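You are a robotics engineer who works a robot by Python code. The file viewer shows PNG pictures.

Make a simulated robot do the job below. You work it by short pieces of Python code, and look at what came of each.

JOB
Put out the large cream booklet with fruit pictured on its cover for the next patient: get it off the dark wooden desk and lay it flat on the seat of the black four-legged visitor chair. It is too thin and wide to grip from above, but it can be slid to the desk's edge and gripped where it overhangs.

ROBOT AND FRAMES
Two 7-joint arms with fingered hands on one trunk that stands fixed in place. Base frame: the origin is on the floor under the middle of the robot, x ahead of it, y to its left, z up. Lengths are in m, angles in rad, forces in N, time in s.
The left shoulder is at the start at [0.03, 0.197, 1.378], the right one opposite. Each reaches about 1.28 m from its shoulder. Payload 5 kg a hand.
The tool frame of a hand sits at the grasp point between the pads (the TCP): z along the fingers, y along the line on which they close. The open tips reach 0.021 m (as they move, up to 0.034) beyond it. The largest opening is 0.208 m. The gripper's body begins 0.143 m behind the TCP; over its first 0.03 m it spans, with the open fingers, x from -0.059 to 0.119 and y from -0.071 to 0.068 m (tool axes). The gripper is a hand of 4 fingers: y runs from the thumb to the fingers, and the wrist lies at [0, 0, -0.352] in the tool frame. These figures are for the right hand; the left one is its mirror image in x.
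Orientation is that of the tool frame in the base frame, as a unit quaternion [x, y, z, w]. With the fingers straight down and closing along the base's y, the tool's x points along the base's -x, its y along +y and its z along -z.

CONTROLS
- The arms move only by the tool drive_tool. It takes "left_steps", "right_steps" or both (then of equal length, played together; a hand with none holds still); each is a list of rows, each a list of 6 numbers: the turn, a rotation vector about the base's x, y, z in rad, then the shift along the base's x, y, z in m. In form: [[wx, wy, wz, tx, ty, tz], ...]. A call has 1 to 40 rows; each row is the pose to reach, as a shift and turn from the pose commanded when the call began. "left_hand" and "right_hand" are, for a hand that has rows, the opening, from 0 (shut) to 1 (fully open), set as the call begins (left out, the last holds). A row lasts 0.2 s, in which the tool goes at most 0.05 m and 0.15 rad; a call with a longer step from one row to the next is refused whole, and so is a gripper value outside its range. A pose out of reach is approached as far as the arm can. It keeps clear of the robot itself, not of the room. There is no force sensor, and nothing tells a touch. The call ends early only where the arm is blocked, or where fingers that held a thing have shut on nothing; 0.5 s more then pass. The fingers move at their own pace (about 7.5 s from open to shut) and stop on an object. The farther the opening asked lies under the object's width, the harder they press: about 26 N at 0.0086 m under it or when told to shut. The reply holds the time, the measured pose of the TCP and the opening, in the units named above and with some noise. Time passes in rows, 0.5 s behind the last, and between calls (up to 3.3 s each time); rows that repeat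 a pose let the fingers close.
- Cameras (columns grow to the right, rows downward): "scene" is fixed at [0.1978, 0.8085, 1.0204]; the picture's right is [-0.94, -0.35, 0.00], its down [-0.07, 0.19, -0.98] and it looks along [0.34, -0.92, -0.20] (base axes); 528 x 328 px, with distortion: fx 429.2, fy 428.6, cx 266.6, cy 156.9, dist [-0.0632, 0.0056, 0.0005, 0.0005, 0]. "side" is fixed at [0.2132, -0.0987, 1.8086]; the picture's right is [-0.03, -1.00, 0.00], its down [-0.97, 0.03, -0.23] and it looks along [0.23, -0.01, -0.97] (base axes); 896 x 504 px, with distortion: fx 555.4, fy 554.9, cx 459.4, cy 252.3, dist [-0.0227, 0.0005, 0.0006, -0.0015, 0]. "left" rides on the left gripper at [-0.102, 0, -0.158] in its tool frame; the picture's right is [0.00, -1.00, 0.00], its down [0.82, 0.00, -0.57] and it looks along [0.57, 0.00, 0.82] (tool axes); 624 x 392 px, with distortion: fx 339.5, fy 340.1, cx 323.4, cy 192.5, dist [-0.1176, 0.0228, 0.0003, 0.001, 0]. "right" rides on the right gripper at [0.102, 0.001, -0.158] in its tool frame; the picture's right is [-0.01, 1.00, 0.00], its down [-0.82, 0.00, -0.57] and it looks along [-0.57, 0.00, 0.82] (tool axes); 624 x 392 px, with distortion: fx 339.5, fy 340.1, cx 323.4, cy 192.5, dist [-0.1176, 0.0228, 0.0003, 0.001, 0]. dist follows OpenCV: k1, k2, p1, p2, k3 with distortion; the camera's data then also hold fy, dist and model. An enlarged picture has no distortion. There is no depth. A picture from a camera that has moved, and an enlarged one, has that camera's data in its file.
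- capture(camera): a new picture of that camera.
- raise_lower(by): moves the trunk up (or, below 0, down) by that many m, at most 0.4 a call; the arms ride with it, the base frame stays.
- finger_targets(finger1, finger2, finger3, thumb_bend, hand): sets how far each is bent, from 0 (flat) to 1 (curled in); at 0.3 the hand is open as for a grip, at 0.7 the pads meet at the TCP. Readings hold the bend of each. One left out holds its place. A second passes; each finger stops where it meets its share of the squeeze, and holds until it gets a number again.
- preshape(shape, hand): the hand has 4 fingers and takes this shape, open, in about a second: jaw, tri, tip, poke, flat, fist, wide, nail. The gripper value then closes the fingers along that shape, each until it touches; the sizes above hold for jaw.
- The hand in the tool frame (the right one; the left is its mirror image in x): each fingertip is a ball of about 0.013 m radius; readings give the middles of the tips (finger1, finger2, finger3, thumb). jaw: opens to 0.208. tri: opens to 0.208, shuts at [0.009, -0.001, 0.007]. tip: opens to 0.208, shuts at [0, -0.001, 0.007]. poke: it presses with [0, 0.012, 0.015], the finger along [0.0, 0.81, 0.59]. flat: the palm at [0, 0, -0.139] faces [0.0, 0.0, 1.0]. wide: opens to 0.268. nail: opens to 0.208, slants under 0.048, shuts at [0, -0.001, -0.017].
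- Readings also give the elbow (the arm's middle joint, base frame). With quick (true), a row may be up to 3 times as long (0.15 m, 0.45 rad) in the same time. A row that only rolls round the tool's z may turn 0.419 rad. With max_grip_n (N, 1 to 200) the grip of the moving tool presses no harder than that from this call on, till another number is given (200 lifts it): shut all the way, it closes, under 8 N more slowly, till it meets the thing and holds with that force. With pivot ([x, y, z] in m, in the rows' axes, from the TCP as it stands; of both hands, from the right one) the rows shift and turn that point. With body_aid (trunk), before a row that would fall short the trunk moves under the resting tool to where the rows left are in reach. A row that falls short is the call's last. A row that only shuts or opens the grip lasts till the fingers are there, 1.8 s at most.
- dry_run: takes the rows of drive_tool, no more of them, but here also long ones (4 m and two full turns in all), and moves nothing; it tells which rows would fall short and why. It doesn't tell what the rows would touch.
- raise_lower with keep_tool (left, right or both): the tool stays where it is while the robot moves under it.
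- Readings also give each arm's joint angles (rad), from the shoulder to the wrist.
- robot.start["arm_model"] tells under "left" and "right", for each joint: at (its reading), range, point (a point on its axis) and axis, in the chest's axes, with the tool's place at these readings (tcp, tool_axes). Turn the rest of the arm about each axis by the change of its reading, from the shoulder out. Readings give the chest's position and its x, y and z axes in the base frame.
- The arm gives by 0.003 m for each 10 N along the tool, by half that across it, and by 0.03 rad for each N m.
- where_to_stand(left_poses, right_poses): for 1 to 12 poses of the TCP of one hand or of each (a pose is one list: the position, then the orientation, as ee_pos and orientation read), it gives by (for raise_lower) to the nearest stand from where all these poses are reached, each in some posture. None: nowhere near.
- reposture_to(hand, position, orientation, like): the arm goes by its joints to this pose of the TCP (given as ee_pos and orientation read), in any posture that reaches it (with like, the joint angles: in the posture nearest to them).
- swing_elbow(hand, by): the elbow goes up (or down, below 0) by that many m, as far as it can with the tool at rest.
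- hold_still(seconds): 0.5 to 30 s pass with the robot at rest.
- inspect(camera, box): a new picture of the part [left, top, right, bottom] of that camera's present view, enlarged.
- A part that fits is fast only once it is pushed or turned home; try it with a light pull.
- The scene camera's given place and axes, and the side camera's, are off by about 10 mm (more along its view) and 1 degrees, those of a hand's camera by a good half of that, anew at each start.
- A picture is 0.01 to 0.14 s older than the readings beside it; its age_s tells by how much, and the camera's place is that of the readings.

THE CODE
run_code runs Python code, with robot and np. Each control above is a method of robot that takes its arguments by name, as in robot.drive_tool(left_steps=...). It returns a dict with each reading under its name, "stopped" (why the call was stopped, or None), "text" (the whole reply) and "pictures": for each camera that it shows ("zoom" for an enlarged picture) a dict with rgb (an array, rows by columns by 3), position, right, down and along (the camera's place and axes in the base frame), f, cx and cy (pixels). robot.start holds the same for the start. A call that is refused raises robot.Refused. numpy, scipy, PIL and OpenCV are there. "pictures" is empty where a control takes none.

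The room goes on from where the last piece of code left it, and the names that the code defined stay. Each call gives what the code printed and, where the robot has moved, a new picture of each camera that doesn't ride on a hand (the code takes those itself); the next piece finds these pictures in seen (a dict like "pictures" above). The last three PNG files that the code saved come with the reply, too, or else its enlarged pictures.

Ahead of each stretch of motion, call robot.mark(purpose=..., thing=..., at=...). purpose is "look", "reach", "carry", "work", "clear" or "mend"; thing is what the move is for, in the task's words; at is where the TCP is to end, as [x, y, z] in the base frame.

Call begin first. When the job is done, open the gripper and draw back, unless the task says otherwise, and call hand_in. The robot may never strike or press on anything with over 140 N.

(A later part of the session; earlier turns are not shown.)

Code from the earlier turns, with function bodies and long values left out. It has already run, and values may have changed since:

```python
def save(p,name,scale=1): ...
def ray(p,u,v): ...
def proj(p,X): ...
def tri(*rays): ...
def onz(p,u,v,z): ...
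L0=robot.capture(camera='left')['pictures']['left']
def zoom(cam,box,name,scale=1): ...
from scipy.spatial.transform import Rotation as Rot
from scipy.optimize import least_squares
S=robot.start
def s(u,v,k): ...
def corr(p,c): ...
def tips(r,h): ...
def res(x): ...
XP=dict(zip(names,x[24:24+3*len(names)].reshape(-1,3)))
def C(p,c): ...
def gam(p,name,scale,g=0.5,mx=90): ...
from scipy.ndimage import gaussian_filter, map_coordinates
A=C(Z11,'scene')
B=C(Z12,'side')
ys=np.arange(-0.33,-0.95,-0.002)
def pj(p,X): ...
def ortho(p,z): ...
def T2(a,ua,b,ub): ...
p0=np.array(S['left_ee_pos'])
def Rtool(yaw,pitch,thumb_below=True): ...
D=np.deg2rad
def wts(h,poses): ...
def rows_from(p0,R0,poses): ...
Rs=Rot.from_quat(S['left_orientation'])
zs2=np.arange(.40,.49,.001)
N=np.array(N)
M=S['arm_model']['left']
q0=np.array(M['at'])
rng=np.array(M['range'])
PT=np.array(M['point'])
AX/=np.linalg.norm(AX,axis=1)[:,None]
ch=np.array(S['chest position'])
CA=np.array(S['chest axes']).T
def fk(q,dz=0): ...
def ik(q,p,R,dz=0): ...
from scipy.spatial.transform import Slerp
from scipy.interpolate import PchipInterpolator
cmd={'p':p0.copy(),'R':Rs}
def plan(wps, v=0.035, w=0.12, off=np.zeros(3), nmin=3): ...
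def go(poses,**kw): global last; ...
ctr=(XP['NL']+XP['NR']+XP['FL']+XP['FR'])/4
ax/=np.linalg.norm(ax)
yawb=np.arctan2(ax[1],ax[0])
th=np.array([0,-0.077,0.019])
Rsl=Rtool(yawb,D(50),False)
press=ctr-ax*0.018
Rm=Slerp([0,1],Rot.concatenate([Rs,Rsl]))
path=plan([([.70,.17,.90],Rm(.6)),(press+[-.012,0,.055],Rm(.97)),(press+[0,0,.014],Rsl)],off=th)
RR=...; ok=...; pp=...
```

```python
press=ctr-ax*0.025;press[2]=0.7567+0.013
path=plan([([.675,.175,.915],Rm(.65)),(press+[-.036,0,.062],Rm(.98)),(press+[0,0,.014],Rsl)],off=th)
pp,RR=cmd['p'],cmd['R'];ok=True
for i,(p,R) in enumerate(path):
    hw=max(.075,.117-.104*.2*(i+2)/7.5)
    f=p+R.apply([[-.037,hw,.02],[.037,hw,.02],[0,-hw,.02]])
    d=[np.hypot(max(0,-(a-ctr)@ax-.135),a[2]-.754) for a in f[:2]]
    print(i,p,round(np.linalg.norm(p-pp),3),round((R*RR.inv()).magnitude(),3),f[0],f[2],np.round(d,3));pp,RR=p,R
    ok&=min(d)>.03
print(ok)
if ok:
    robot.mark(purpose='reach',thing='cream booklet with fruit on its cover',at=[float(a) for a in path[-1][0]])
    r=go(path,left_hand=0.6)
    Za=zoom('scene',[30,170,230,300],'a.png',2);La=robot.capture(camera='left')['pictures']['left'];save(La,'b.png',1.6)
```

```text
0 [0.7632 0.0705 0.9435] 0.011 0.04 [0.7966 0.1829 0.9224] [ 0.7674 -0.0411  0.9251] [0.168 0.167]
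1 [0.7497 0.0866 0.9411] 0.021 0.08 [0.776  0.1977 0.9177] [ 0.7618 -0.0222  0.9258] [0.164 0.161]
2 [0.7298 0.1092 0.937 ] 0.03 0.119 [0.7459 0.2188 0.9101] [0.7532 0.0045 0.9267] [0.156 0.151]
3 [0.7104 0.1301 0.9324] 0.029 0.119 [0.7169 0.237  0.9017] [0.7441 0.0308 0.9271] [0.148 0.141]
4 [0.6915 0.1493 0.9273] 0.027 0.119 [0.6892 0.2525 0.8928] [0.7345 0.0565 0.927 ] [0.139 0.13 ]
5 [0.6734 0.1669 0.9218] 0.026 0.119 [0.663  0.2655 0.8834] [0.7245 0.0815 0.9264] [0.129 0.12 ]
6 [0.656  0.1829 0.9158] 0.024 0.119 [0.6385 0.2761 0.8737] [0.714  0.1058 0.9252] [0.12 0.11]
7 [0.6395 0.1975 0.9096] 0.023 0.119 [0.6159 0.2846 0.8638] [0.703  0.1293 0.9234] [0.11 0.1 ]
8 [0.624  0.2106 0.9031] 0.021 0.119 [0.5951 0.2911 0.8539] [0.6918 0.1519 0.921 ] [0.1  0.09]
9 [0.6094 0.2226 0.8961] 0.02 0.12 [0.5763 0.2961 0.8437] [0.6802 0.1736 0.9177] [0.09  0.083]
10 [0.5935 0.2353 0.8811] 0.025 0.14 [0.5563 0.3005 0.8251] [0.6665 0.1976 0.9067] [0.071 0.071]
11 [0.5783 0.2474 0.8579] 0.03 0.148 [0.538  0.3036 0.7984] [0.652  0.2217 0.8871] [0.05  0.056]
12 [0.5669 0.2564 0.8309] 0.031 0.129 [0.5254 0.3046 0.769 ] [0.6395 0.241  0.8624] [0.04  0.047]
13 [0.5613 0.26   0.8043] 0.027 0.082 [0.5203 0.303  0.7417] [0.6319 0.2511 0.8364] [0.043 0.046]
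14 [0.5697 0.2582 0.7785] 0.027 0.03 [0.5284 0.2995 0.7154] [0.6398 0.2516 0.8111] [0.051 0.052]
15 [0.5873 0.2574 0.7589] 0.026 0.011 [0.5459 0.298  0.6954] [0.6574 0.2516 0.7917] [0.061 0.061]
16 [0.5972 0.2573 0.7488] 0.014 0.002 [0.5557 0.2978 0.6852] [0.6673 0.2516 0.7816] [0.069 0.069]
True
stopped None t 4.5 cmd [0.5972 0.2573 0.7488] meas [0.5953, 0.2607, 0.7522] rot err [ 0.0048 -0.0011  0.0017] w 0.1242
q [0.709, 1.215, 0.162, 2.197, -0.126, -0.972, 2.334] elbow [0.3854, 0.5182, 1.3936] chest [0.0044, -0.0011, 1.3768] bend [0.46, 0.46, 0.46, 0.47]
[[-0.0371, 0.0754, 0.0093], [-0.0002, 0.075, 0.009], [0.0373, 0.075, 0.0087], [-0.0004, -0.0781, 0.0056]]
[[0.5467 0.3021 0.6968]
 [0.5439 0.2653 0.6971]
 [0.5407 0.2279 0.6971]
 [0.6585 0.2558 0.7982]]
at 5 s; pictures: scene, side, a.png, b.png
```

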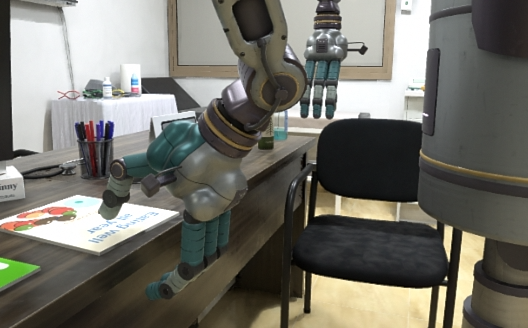

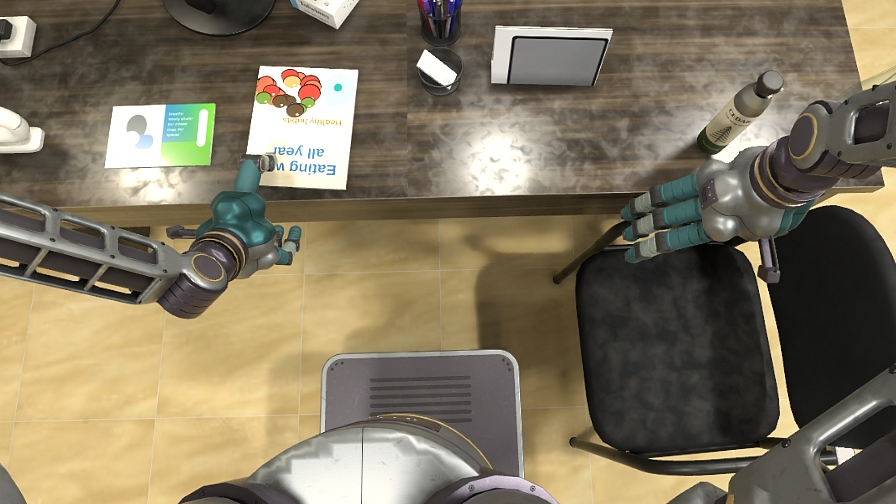

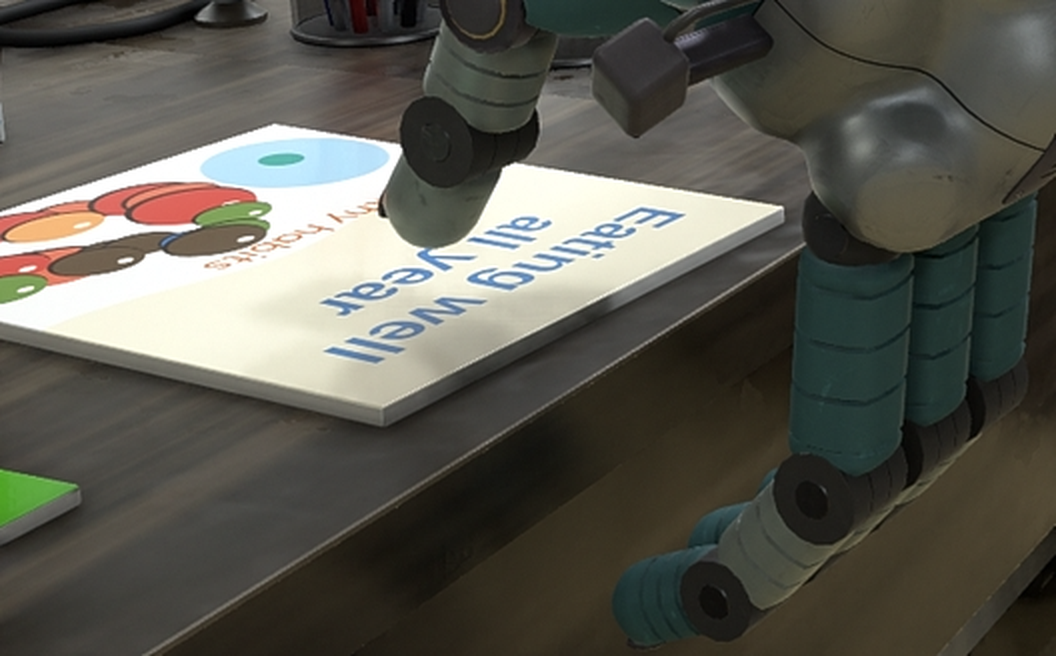

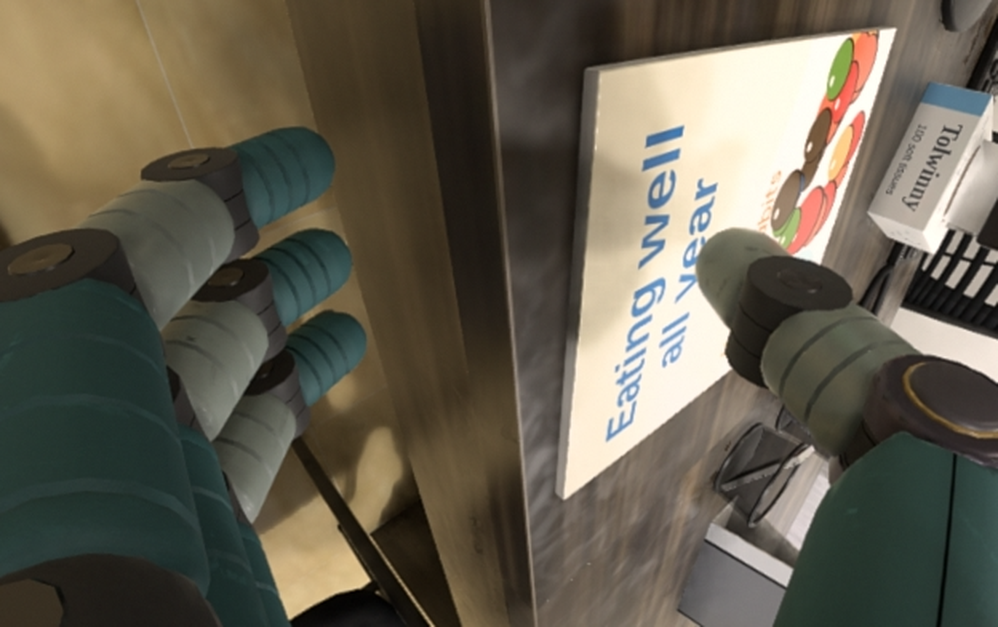

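```python
Zb=zoom('side',[200,50,400,220],'a.png',2)
c=robot.capture(camera='left');print(c['text']);La=c['pictures']['left'];print({k:v for k,v in La.items() if k!='rgb'})
zb=0.7567
for n,uv in [('NL',(384,409)),('NR',(783,208)),('FR',(275,124))]: print(n,onz(C(Za,'scene'),*s(*uv,2),zb))
```

```text
taken
{'position': array([0.5011, 0.3679, 0.8724]), 'right': array([ 0.764 , -0.0601,  0.6424]), 'down': array([-0.4298, -0.7901,  0.4371]), 'along': array([ 0.4812, -0.6101, -0.6295]), 'f': 339.5, 'cx': 323.4, 'cy': 192.5, 'fy': 340.1, 'dist': array([-0.1176,  0.0228,  0.0003,  0.001 ,  0.    ]), 'model': 'radial', 'age_s': 0.024}
NL [0.6241 0.3217 0.7567]
NR [0.6097 0.1129 0.7567]
FR [0.88   0.0905 0.7567]
at 5 s; pictures: a.png
```

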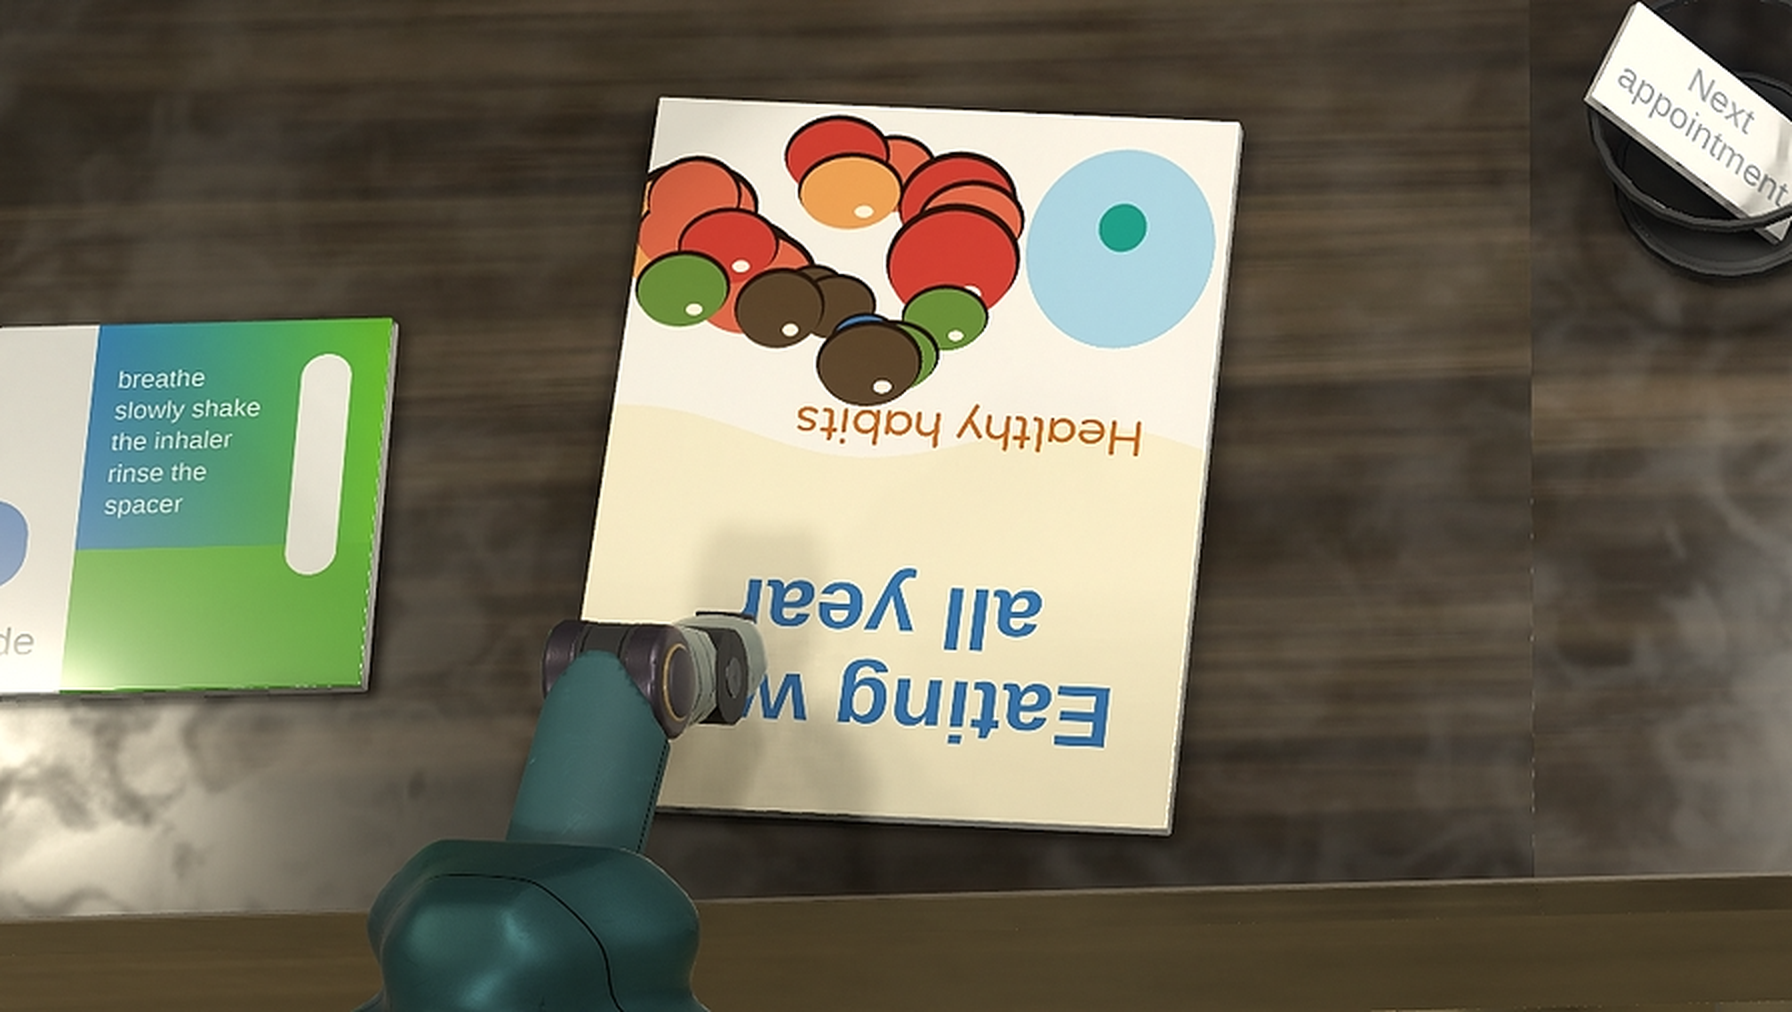

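```python
cs={n:onz(C(Zb,'side'),*s(*uv,2),zb) for n,uv in [('FL',(660,97)),('FR',(1241,123)),('NR',(1167,830))]};print(cs)
ctr=(cs['FL']+cs['NR'])/2;print(ctr)
cmd['p']=np.array(last['left_ee_pos'])
th=np.array([0,-0.0987,0.006])
Rsl=Rtool(yawb,D(55),False)
press=ctr-ax*0.037;press[2]=zb+0.013
path=plan([(press+[0,0,.008],Rsl)],off=th,nmin=7)
for p,R in path: print(p,p+R.apply([-.037,.096,.009]),p+R.apply([-.037,.075,.009]),p+R.apply(th))
robot.mark(purpose='reach',thing='cream booklet with fruit on its cover',at=[float(a) for a in path[-1][0]])
r=go(path,left_hand=0.8)
Za=zoom('scene',[20,170,180,270],'a.png',2);La=robot.capture(camera='left')['pictures']['left'];save(La,'b.png',1.6)
```

```text
{'FL': array([0.8955, 0.3001, 0.7567]), 'FR': array([0.8792, 0.0906, 0.7567]), 'NR': array([0.6098, 0.1119, 0.7567])}
[0.7527 0.206  0.7567]
[0.5977 0.2577 0.7504] [0.5328 0.3001 0.6822] [0.5489 0.2988 0.6956] [0.6773 0.2512 0.8088]
[0.6025 0.2517 0.7469] [0.5368 0.2942 0.6795] [0.5531 0.2929 0.6927] [0.6828 0.2452 0.8044]
[0.6098 0.2428 0.7417] [0.5429 0.2853 0.6755] [0.5594 0.284  0.6884] [0.691  0.2362 0.7977]
[0.6171 0.2338 0.7364] [0.5491 0.2765 0.6715] [0.5658 0.2751 0.6841] [0.6993 0.2271 0.791 ]
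[0.6244 0.2248 0.7312] [0.5553 0.2676 0.6675] [0.5722 0.2662 0.6798] [0.7075 0.2181 0.7844]
[0.6293 0.2188 0.7277] [0.5594 0.2616 0.6649] [0.5765 0.2603 0.677 ] [0.713  0.212  0.7799]
[0.6318 0.2158 0.726 ] [0.5615 0.2587 0.6636] [0.5787 0.2573 0.6756] [0.7158 0.209  0.7777]
stopped None t 6.3 cmd [0.6318 0.2158 0.726 ] meas [0.6347, 0.2155, 0.7242] rot err [-0.0024 -0.003  -0.0011] w 0.1668
q [0.567, 1.251, 0.187, 2.087, 0.084, -0.86, 2.306] elbow [0.4274, 0.4652, 1.3919] chest [0.0058, -0.0017, 1.3728] bend [0.38, 0.38, 0.38, 0.38]
[[-0.0376, 0.0948, 0.0093], [-0.0006, 0.095, 0.009], [0.0375, 0.0946, 0.0089], [0.0007, -0.0988, 0.0058]]
[[0.5659 0.2588 0.6619]
 [0.5625 0.2219 0.6621]
 [0.5597 0.1839 0.6625]
 [0.7185 0.208  0.7764]]
at 6 s; pictures: scene, side, a.png, b.png
```

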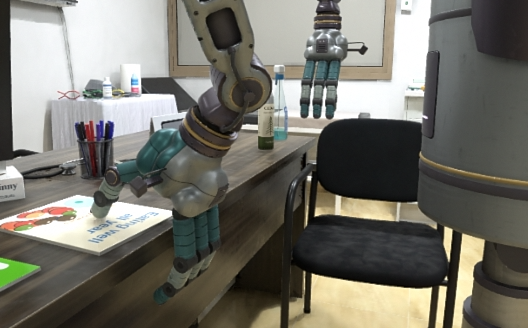

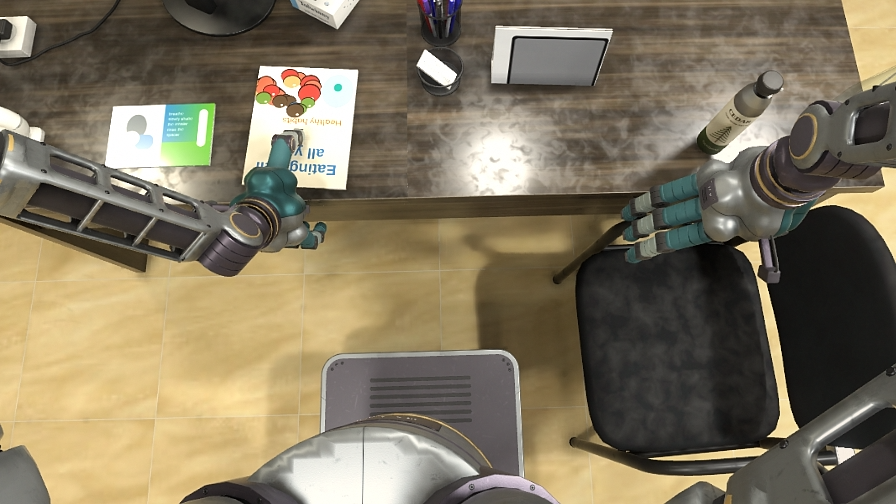

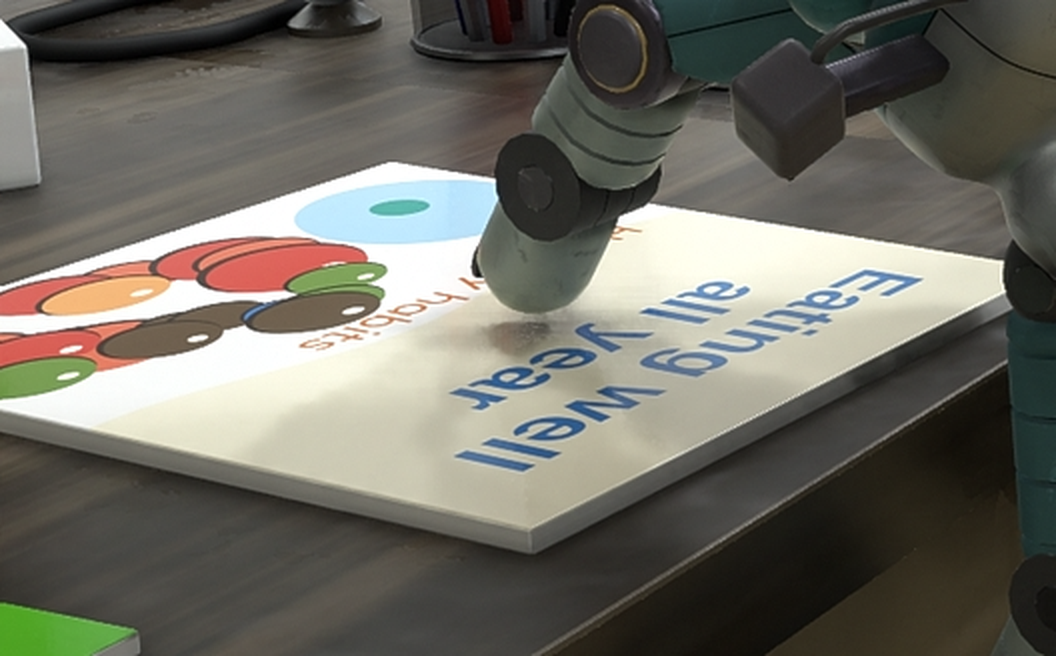

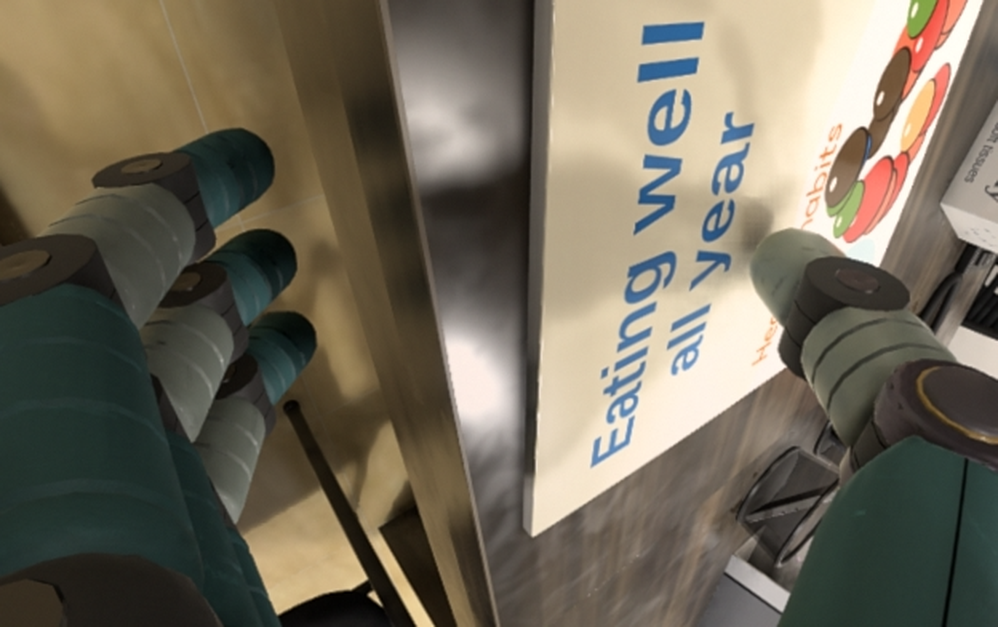

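```python
t=tips(last,'left')[3];q=C(Za,'scene')
uv=proj(q,np.array([t,[t[0],t[1],zb]]))*2+.5;print(uv,'px per mm',q['f']*2/((t-q['position'])@q['along'])/1000)
o,d=ray(q,*s(535,314,2));k=(t[:2]-o[:2])@d[:2]/(d[:2]@d[:2]);print('thumb bottom',o+d*k)
def tcp_from_cam(p):
    Rc=np.stack([p['right'],p['down'],p['along']],1);Rc0=np.stack([L0['right'],L0['down'],L0['along']],1)
    R=Rc@Rc0.T@Rs.as_matrix();off=Rs.inv().apply(L0['position']-p0)
    return p['position']-R@off
print(tcp_from_cam(La))
Zc=zoom('scene',[70,190,130,235],'a.png',2)
```

```text
[[534.566  260.9963]
 [539.2526 327.3115]] px per mm 3.538326818253129
thumb bottom [0.7192 0.2086 0.7608]
[0.6364 0.2136 0.7256]
at 6 s; pictures: a.png
```

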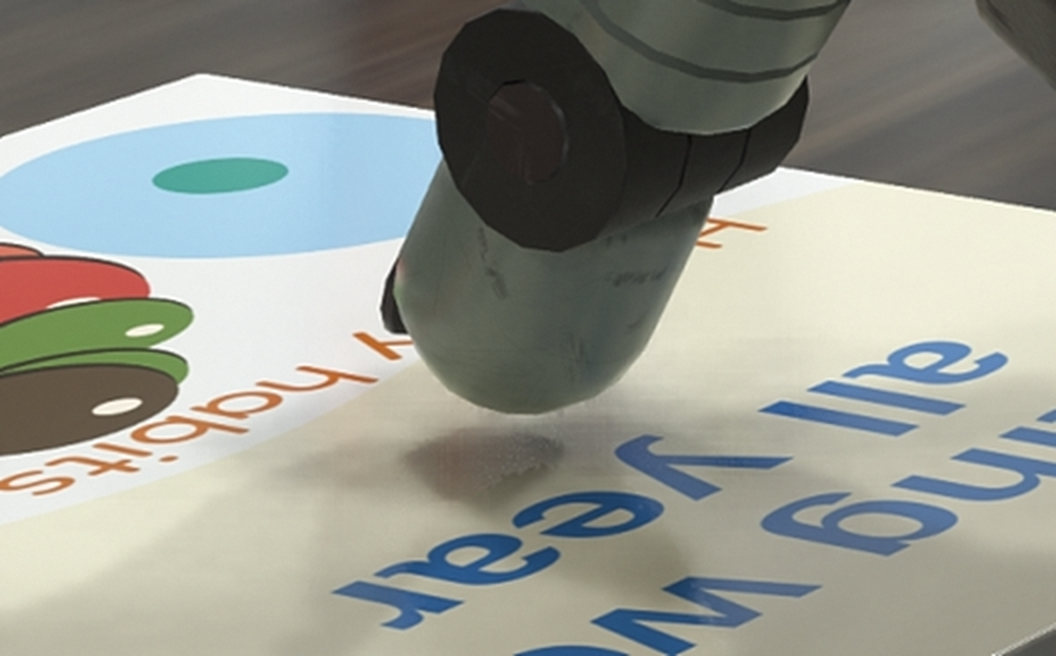

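```python
pa=cmd['p'].copy();dn=np.array([0,0,-.009])
path=[(pa+dn*.6,Rsl),(pa+dn,Rsl)]
sp=np.array([.3,.7,1,1,1,1,.7,.3]);u=np.cumsum(sp)/sp.sum()
path+=[(pa+dn-ax*.106*k,Rsl) for k in u]
robot.mark(purpose='work',thing='cream booklet with fruit on its cover',at=[float(a) for a in path[-1][0]])
r=go(path)
Za=zoom('scene',[20,170,260,320],'a.png',2);Zb=zoom('side',[200,100,400,260],'b.png',2)
```

```text
stopped None t 8.8 cmd [0.5261 0.2244 0.717 ] meas [0.5272, 0.2239, 0.716] rot err [ 0.0014 -0.0108  0.0002] w 0.1668
q [0.677, 1.311, 0.12, 2.251, -0.082, -1.073, 2.325] elbow [0.4, 0.4991, 1.3534] chest [0.0043, -0.0013, 1.3774] bend [0.38, 0.38, 0.38, 0.38]
[[-0.0376, 0.0948, 0.0093], [-0.0006, 0.095, 0.009], [0.0375, 0.0946, 0.0089], [0.0, -0.0975, 0.0059]]
[[0.4588 0.2673 0.6533]
 [0.4555 0.2305 0.6534]
 [0.4527 0.1925 0.6536]
 [0.6096 0.2171 0.768 ]]
at 9 s; pictures: scene, side, a.png, b.png
```

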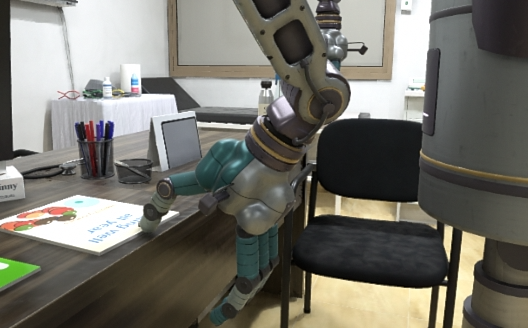

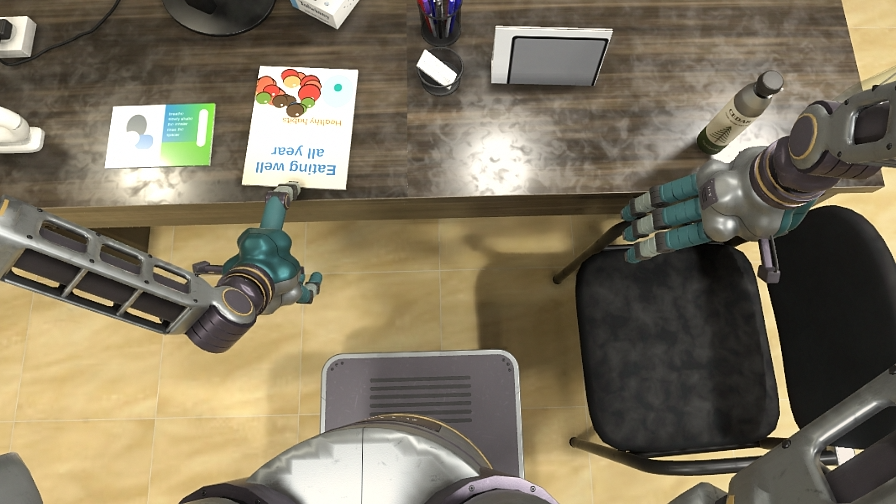

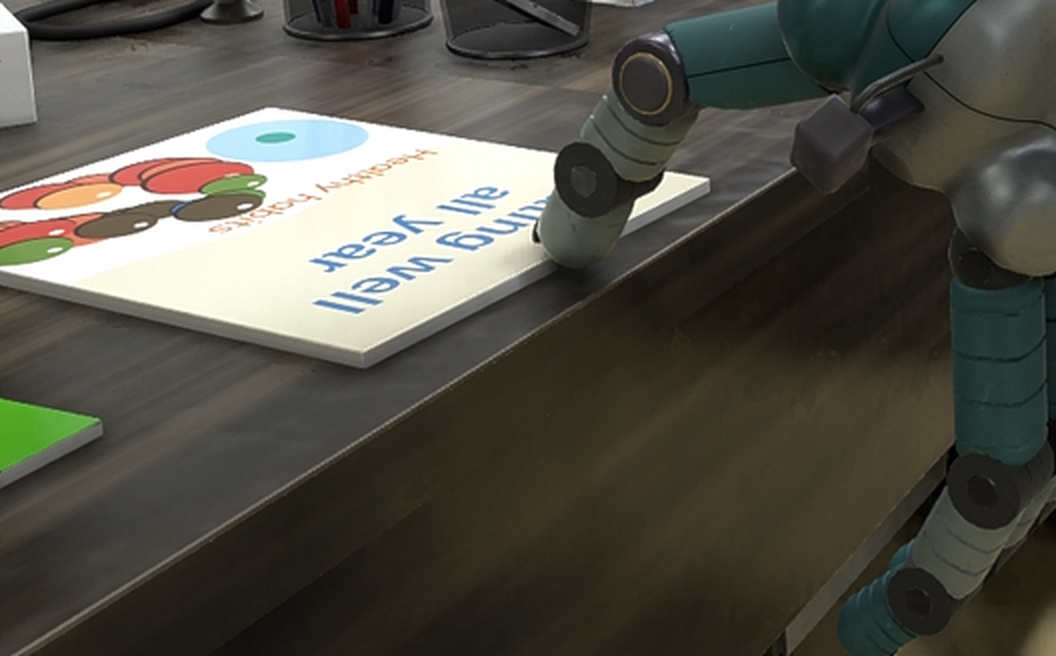

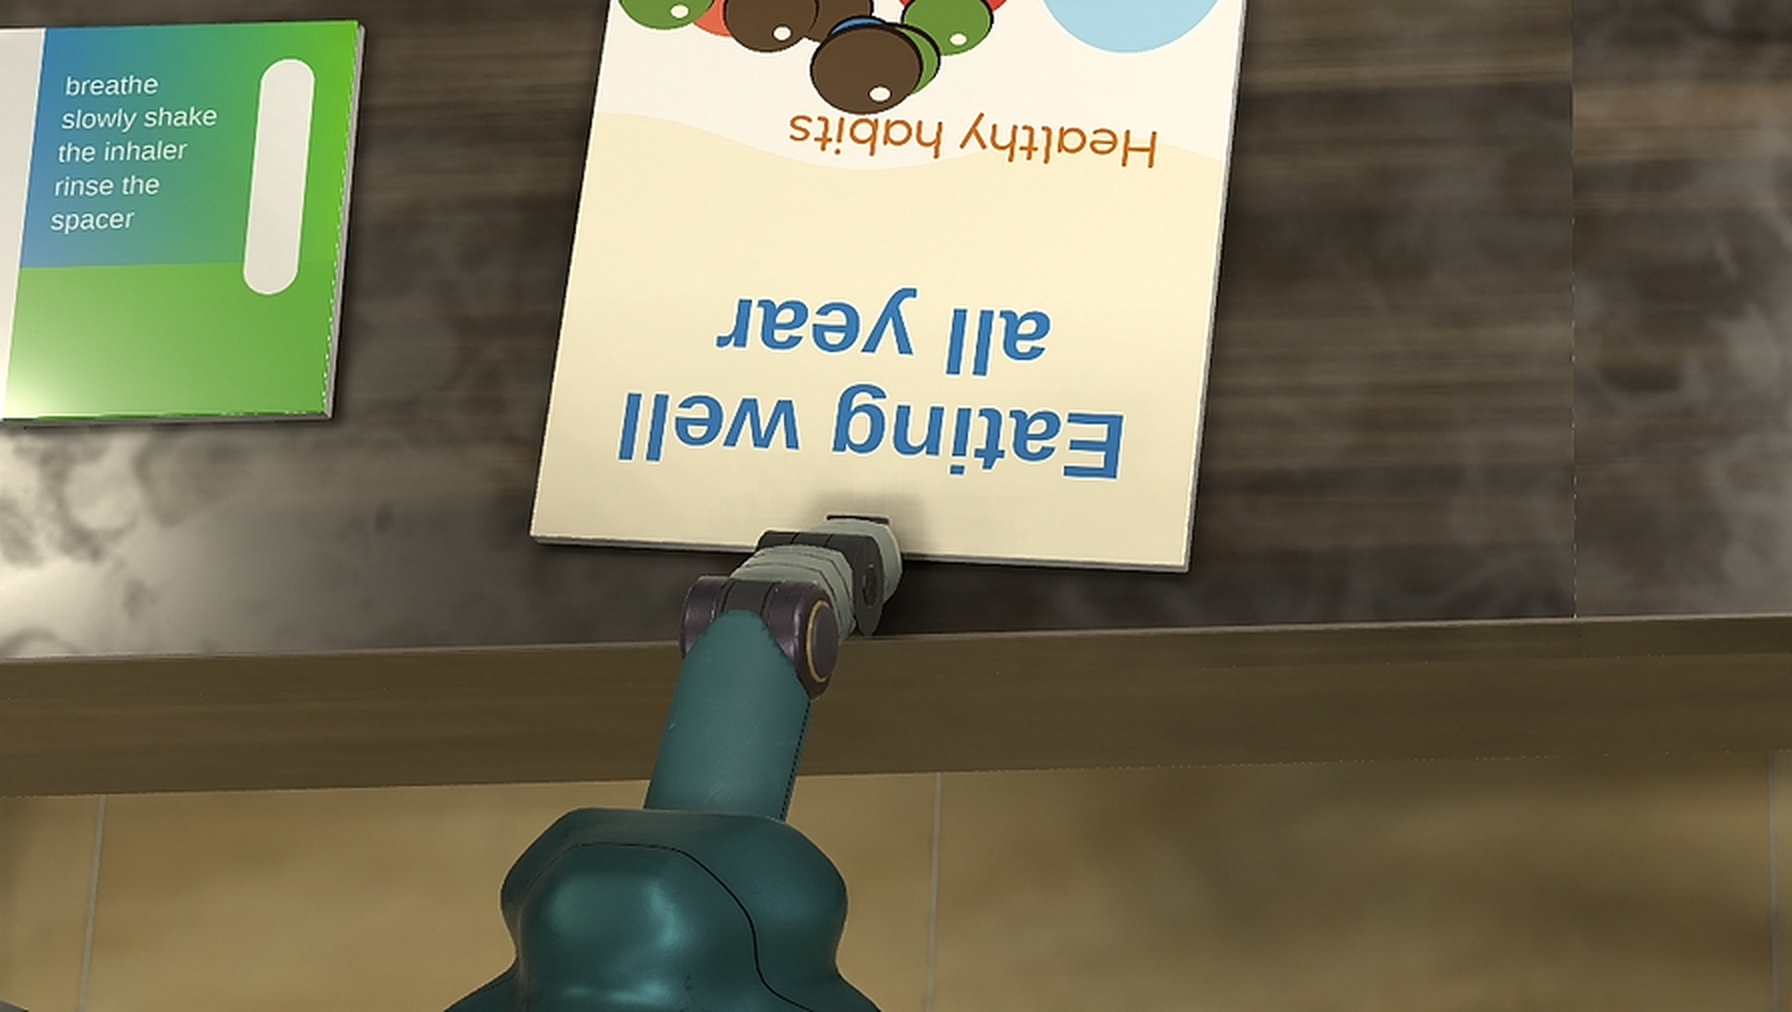

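```python
for n,uv in [('NL',(531,535)),('NR',(1185,566))]: print(n,onz(C(Zb,'side'),*s(*uv,2),zb))
print('thumb seen',tri(ray(C(Za,'scene'),*s(578,229,2)),ray(C(Zb,'side'),*s(860,560,2))), tips(last,'left')[3])
far=ctr+ax*.135
def tcp_for_thumb(along_,z,pitch,ty):
    R=Rtool(yawb,D(pitch),False);p=far+ax*along_;p[2]=z
    return p-R.apply([0,-ty,.006]),R
wps=[tcp_for_thumb(-.235,.805,72,.088),tcp_for_thumb(-.14,.812,91,.078),tcp_for_thumb(.005,.803,94,.067),tcp_for_thumb(.023,.770,94,.067)]
path=plan(wps,v=.04)
pp,RR=cmd['p'],cmd['R']
for i,(p,R) in enumerate(path):
    hw=max(.065,.095-.104*.2*(i+1)/7.5)
    print(i,p,round(np.linalg.norm(p-pp),3),round((R*RR.inv()).magnitude(),3),p+R.apply([-.037,hw,.009]),p+R.apply([0,-hw-.002,.006]));pp,RR=p,R
print(robot.dry_run(left_steps=rows_from(cmd['p'],cmd['R'],path))['text'])
p,R=path[-1]
pts=p+R.apply([[0,-.1,-.05],[0,-.075,-.18],[-.06,-.075,-.18],[0,-.07,-.352],[-.06,-.06,-.352],[-.125,-.02,-.16]]);print(pts,proj(C(seen['scene'],'scene'),pts),proj(C(seen['side'],'side'),pts))
Zc=zoom('scene',[0,0,200,220],'a.png',2);La=robot.capture(camera='left')['pictures']['left'];save(La,'b.png',1.6)
```

```text
NL [0.6264 0.3207 0.7567]
NR [0.6101 0.1115 0.7567]
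thumb seen (array([0.611 , 0.2121, 0.7668]), [np.float64(0.00013096271632318727), np.float64(0.00013096271632319798)]) [0.6096 0.2171 0.768 ]
0 [0.5288 0.2242 0.7271] 0.01 0.037 [0.4595 0.267  0.6694] [0.6109 0.2175 0.7732]
1 [0.5368 0.2236 0.7461] 0.021 0.073 [0.4659 0.2665 0.6952] [0.6196 0.2168 0.7847]
2 [0.5537 0.2222 0.7704] 0.03 0.11 [0.4802 0.2653 0.7291] [0.6377 0.2154 0.7986]
3 [0.5749 0.2205 0.7885] 0.028 0.112 [0.4999 0.2637 0.7568] [0.6588 0.2136 0.8063]
4 [0.6062 0.2179 0.8046] 0.035 0.136 [0.5305 0.2612 0.7842] [0.6891 0.2112 0.8105]
5 [0.6439 0.2149 0.8164] 0.04 0.118 [0.569  0.2581 0.8055] [0.7241 0.2083 0.8124]
6 [0.6806 0.2119 0.8193] 0.037 0.048 [0.6081 0.2549 0.8122] [0.7578 0.2056 0.8115]
7 [0.7203 0.2086 0.819 ] 0.04 0.019 [0.6504 0.2514 0.8131] [0.7945 0.2026 0.8097]
8 [0.7613 0.2053 0.818 ] 0.041 0.014 [0.6941 0.2479 0.8131] [0.8327 0.1995 0.8078]
9 [0.7985 0.2023 0.8163] 0.037 0.009 [0.734  0.2446 0.8118] [0.867  0.1967 0.8056]
10 [0.8265 0.2    0.8136] 0.028 0.003 [0.7643 0.2422 0.8091] [0.8927 0.1946 0.8029]
11 [0.839  0.199  0.7944] 0.023 0.0 [0.7767 0.2412 0.79  ] [0.9052 0.1936 0.7838]
12 [0.8439 0.1986 0.7807] 0.015 0.0 [0.7817 0.2408 0.7762] [0.9101 0.1932 0.77  ]
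every row is in reach
left fingertips at the last pose, as now bent (base frame): [[0.753, 0.242, 0.777], [0.75, 0.205, 0.777], [0.747, 0.168, 0.777], [0.941, 0.189, 0.767]]
[[0.9468 0.1902 0.8236]
 [0.931  0.1915 0.955 ]
 [0.9359 0.2513 0.955 ]
 [0.938  0.1909 1.1269]
 [0.9329 0.2515 1.1276]
 [0.8851 0.3206 0.9389]] [[ 13.9189 172.2258]
 [ 12.4596 107.6397]
 [-17.0774 110.155 ]
 [  2.2756  17.1325]
 [-25.4738  12.9754]
 [-33.0072 124.3094]] [[304.0396  23.723 ]
 [283.6383 -14.7438]
 [250.7562 -16.0555]
 [250.2261 -97.762 ]
 [209.8125 -94.2064]
 [213.9063  14.9545]]
at 9 s; pictures: scene, side, a.png, b.png
```

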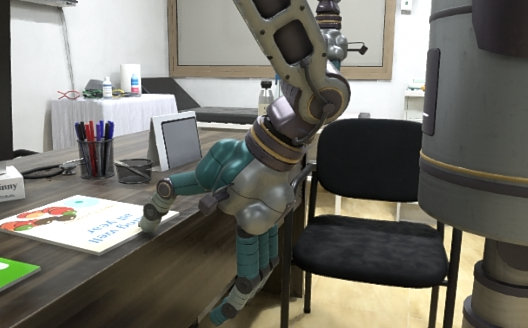

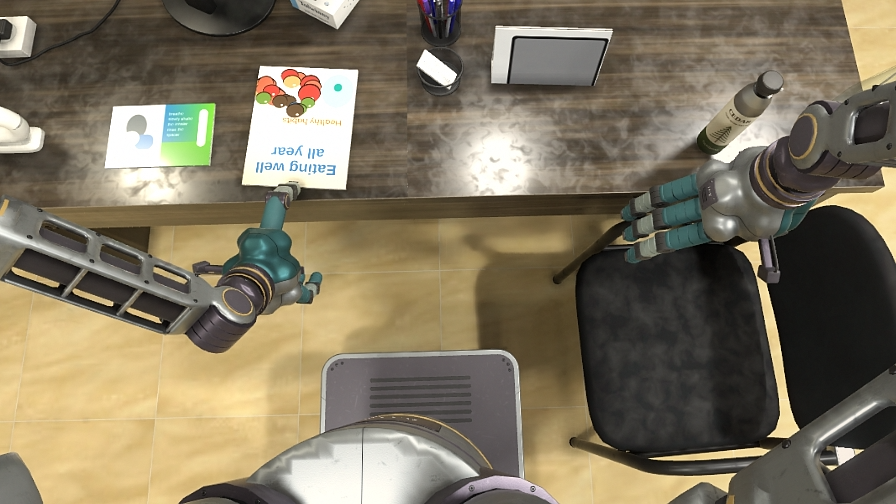

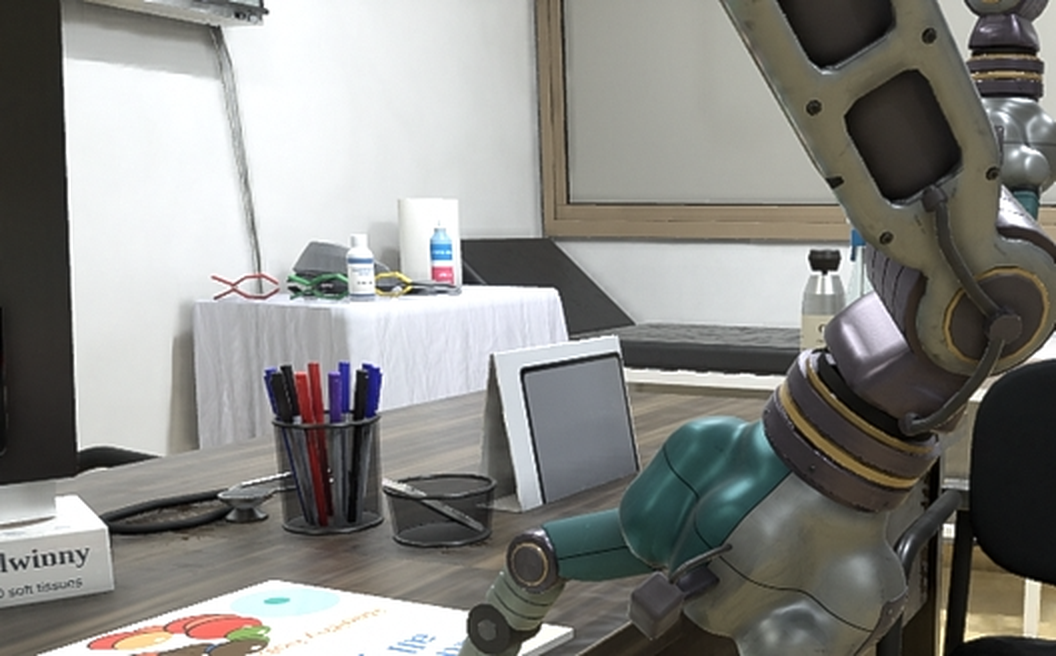

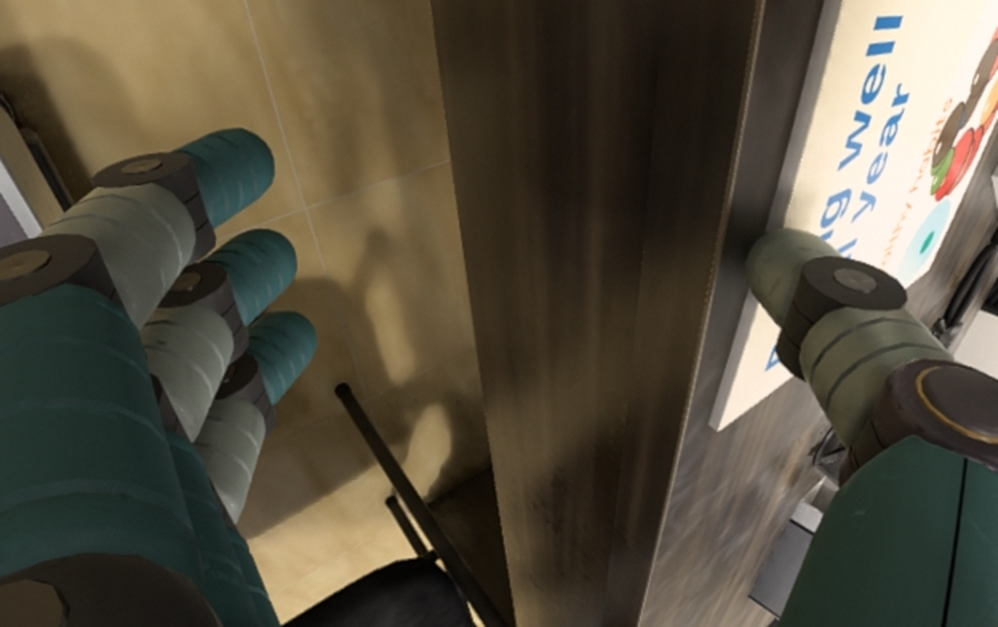

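```python
Lold=dict(L0);Lold.update(position=np.array([0.5011,0.3679,0.8724]),right=np.array([0.764,-0.0601,0.6424]),down=np.array([-0.4298,-0.7901,0.4371]),along=np.array([0.4812,-0.6101,-0.6295]))
o,d=ray(C(Zc,'scene'),*s(78,473,2))
for k in np.arange(.9,1.3,.04):
    P=o+d*k;print(P,proj(C(seen['side'],'side'),P),proj(C(Lold,'left'),P)*1.6)
o2,d2=ray(C(Zc,'scene'),*s(60,0,2));print([o2+d2*k for k in (1,1.1)])
print('base',[onz(C(seen['side'],'side'),u,v,.76) for u,v in [(163,0),(218,35),(275,0)]],'tissue',onz(C(seen['side'],'side'),338,28,.751),onz(C(seen['side'],'side'),291,5,.751))
Zd=zoom('side',[140,0,400,90],'a.png',1.5)
```

```text
[0.8786 0.2439 0.8682] [[268.6664  40.3623]] [[1060.7062  183.4141]]
[0.9091 0.219  0.8613] [[283.4239  28.5517]] [[1036.4496  202.6398]]
[0.9396 0.1941 0.8544] [[297.8022  17.0623]] [[1016.9173  218.1593]]
[0.9702 0.1692 0.8475] [[311.8136   5.883 ]] [[1000.7994  230.961 ]]
[1.0007 0.1443 0.8406] [[325.4701  -4.9971]] [[987.2513 241.7037]]
[1.0312 0.1194 0.8337] [[338.7833 -15.5884]] [[975.6947 250.847 ]]
[1.0618 0.0944 0.8268] [[351.7642 -25.9009]] [[965.7165 258.7225]]
[1.0923 0.0695 0.82  ] [[364.4236 -35.9442]] [[957.0123 265.5758]]
[1.1228 0.0446 0.8131] [[376.7718 -45.7275]] [[949.3521 271.5932]]
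[1.1534 0.0197 0.8062] [[388.8189 -55.2598]] [[942.5583 276.9181]]
[array([0.9466, 0.1638, 1.1636]), array([1.0221, 0.0997, 1.1777])]
base [array([1.0658, 0.524 , 0.76  ]), array([0.972 , 0.3944, 0.76  ]), array([1.0568, 0.2756, 0.76  ])] tissue [0.9876 0.1369 0.751 ] [1.0498 0.2426 0.751 ]
at 9 s; pictures: a.png
```

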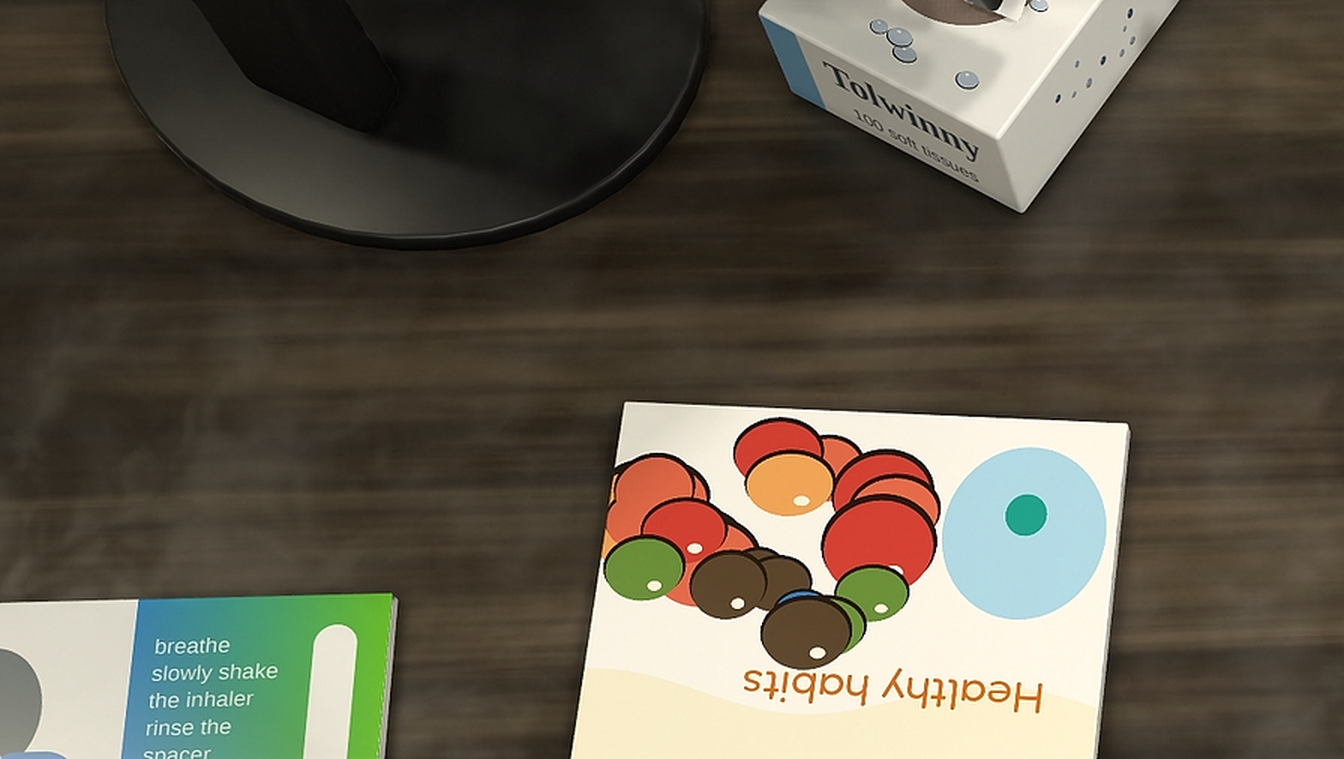

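```python
robot.mark(purpose='mend',thing='cream booklet with fruit on its cover',at=[float(a) for a in path[-1][0]])
r=go(path,left_hand=0.5)
Za=zoom('scene',[0,160,120,240],'a.png',2);Zb=zoom('side',[220,20,400,200],'b.png',1.5);La=robot.capture(camera='left')['pictures']['left'];save(La,'c.png',1.6)
print(tcp_from_cam(La))
```

```text
stopped None t 13.0 cmd [0.8439 0.1986 0.7807] meas [0.8434, 0.1958, 0.7788] rot err [0.0017 0.0052 0.0019] w 0.1039
q [-0.26, 1.609, -0.977, 0.873, 0.787, 1.016, 2.744] elbow [0.5003, 0.0997, 1.3676] chest [0.0059, -0.002, 1.3759] bend [0.5, 0.5, 0.5, 0.5]
[[-0.0373, 0.0654, 0.0084], [0.0009, 0.0651, 0.0084], [0.0374, 0.0645, 0.0081], [0.0002, -0.0661, 0.0054]]
[[0.7807 0.2382 0.7754]
 [0.778  0.2001 0.7753]
 [0.7757 0.1637 0.7755]
 [0.9087 0.1904 0.7685]]
[0.8453 0.1943 0.778 ]
at 13 s; pictures: scene, side, a.png, b.png, c.png
```

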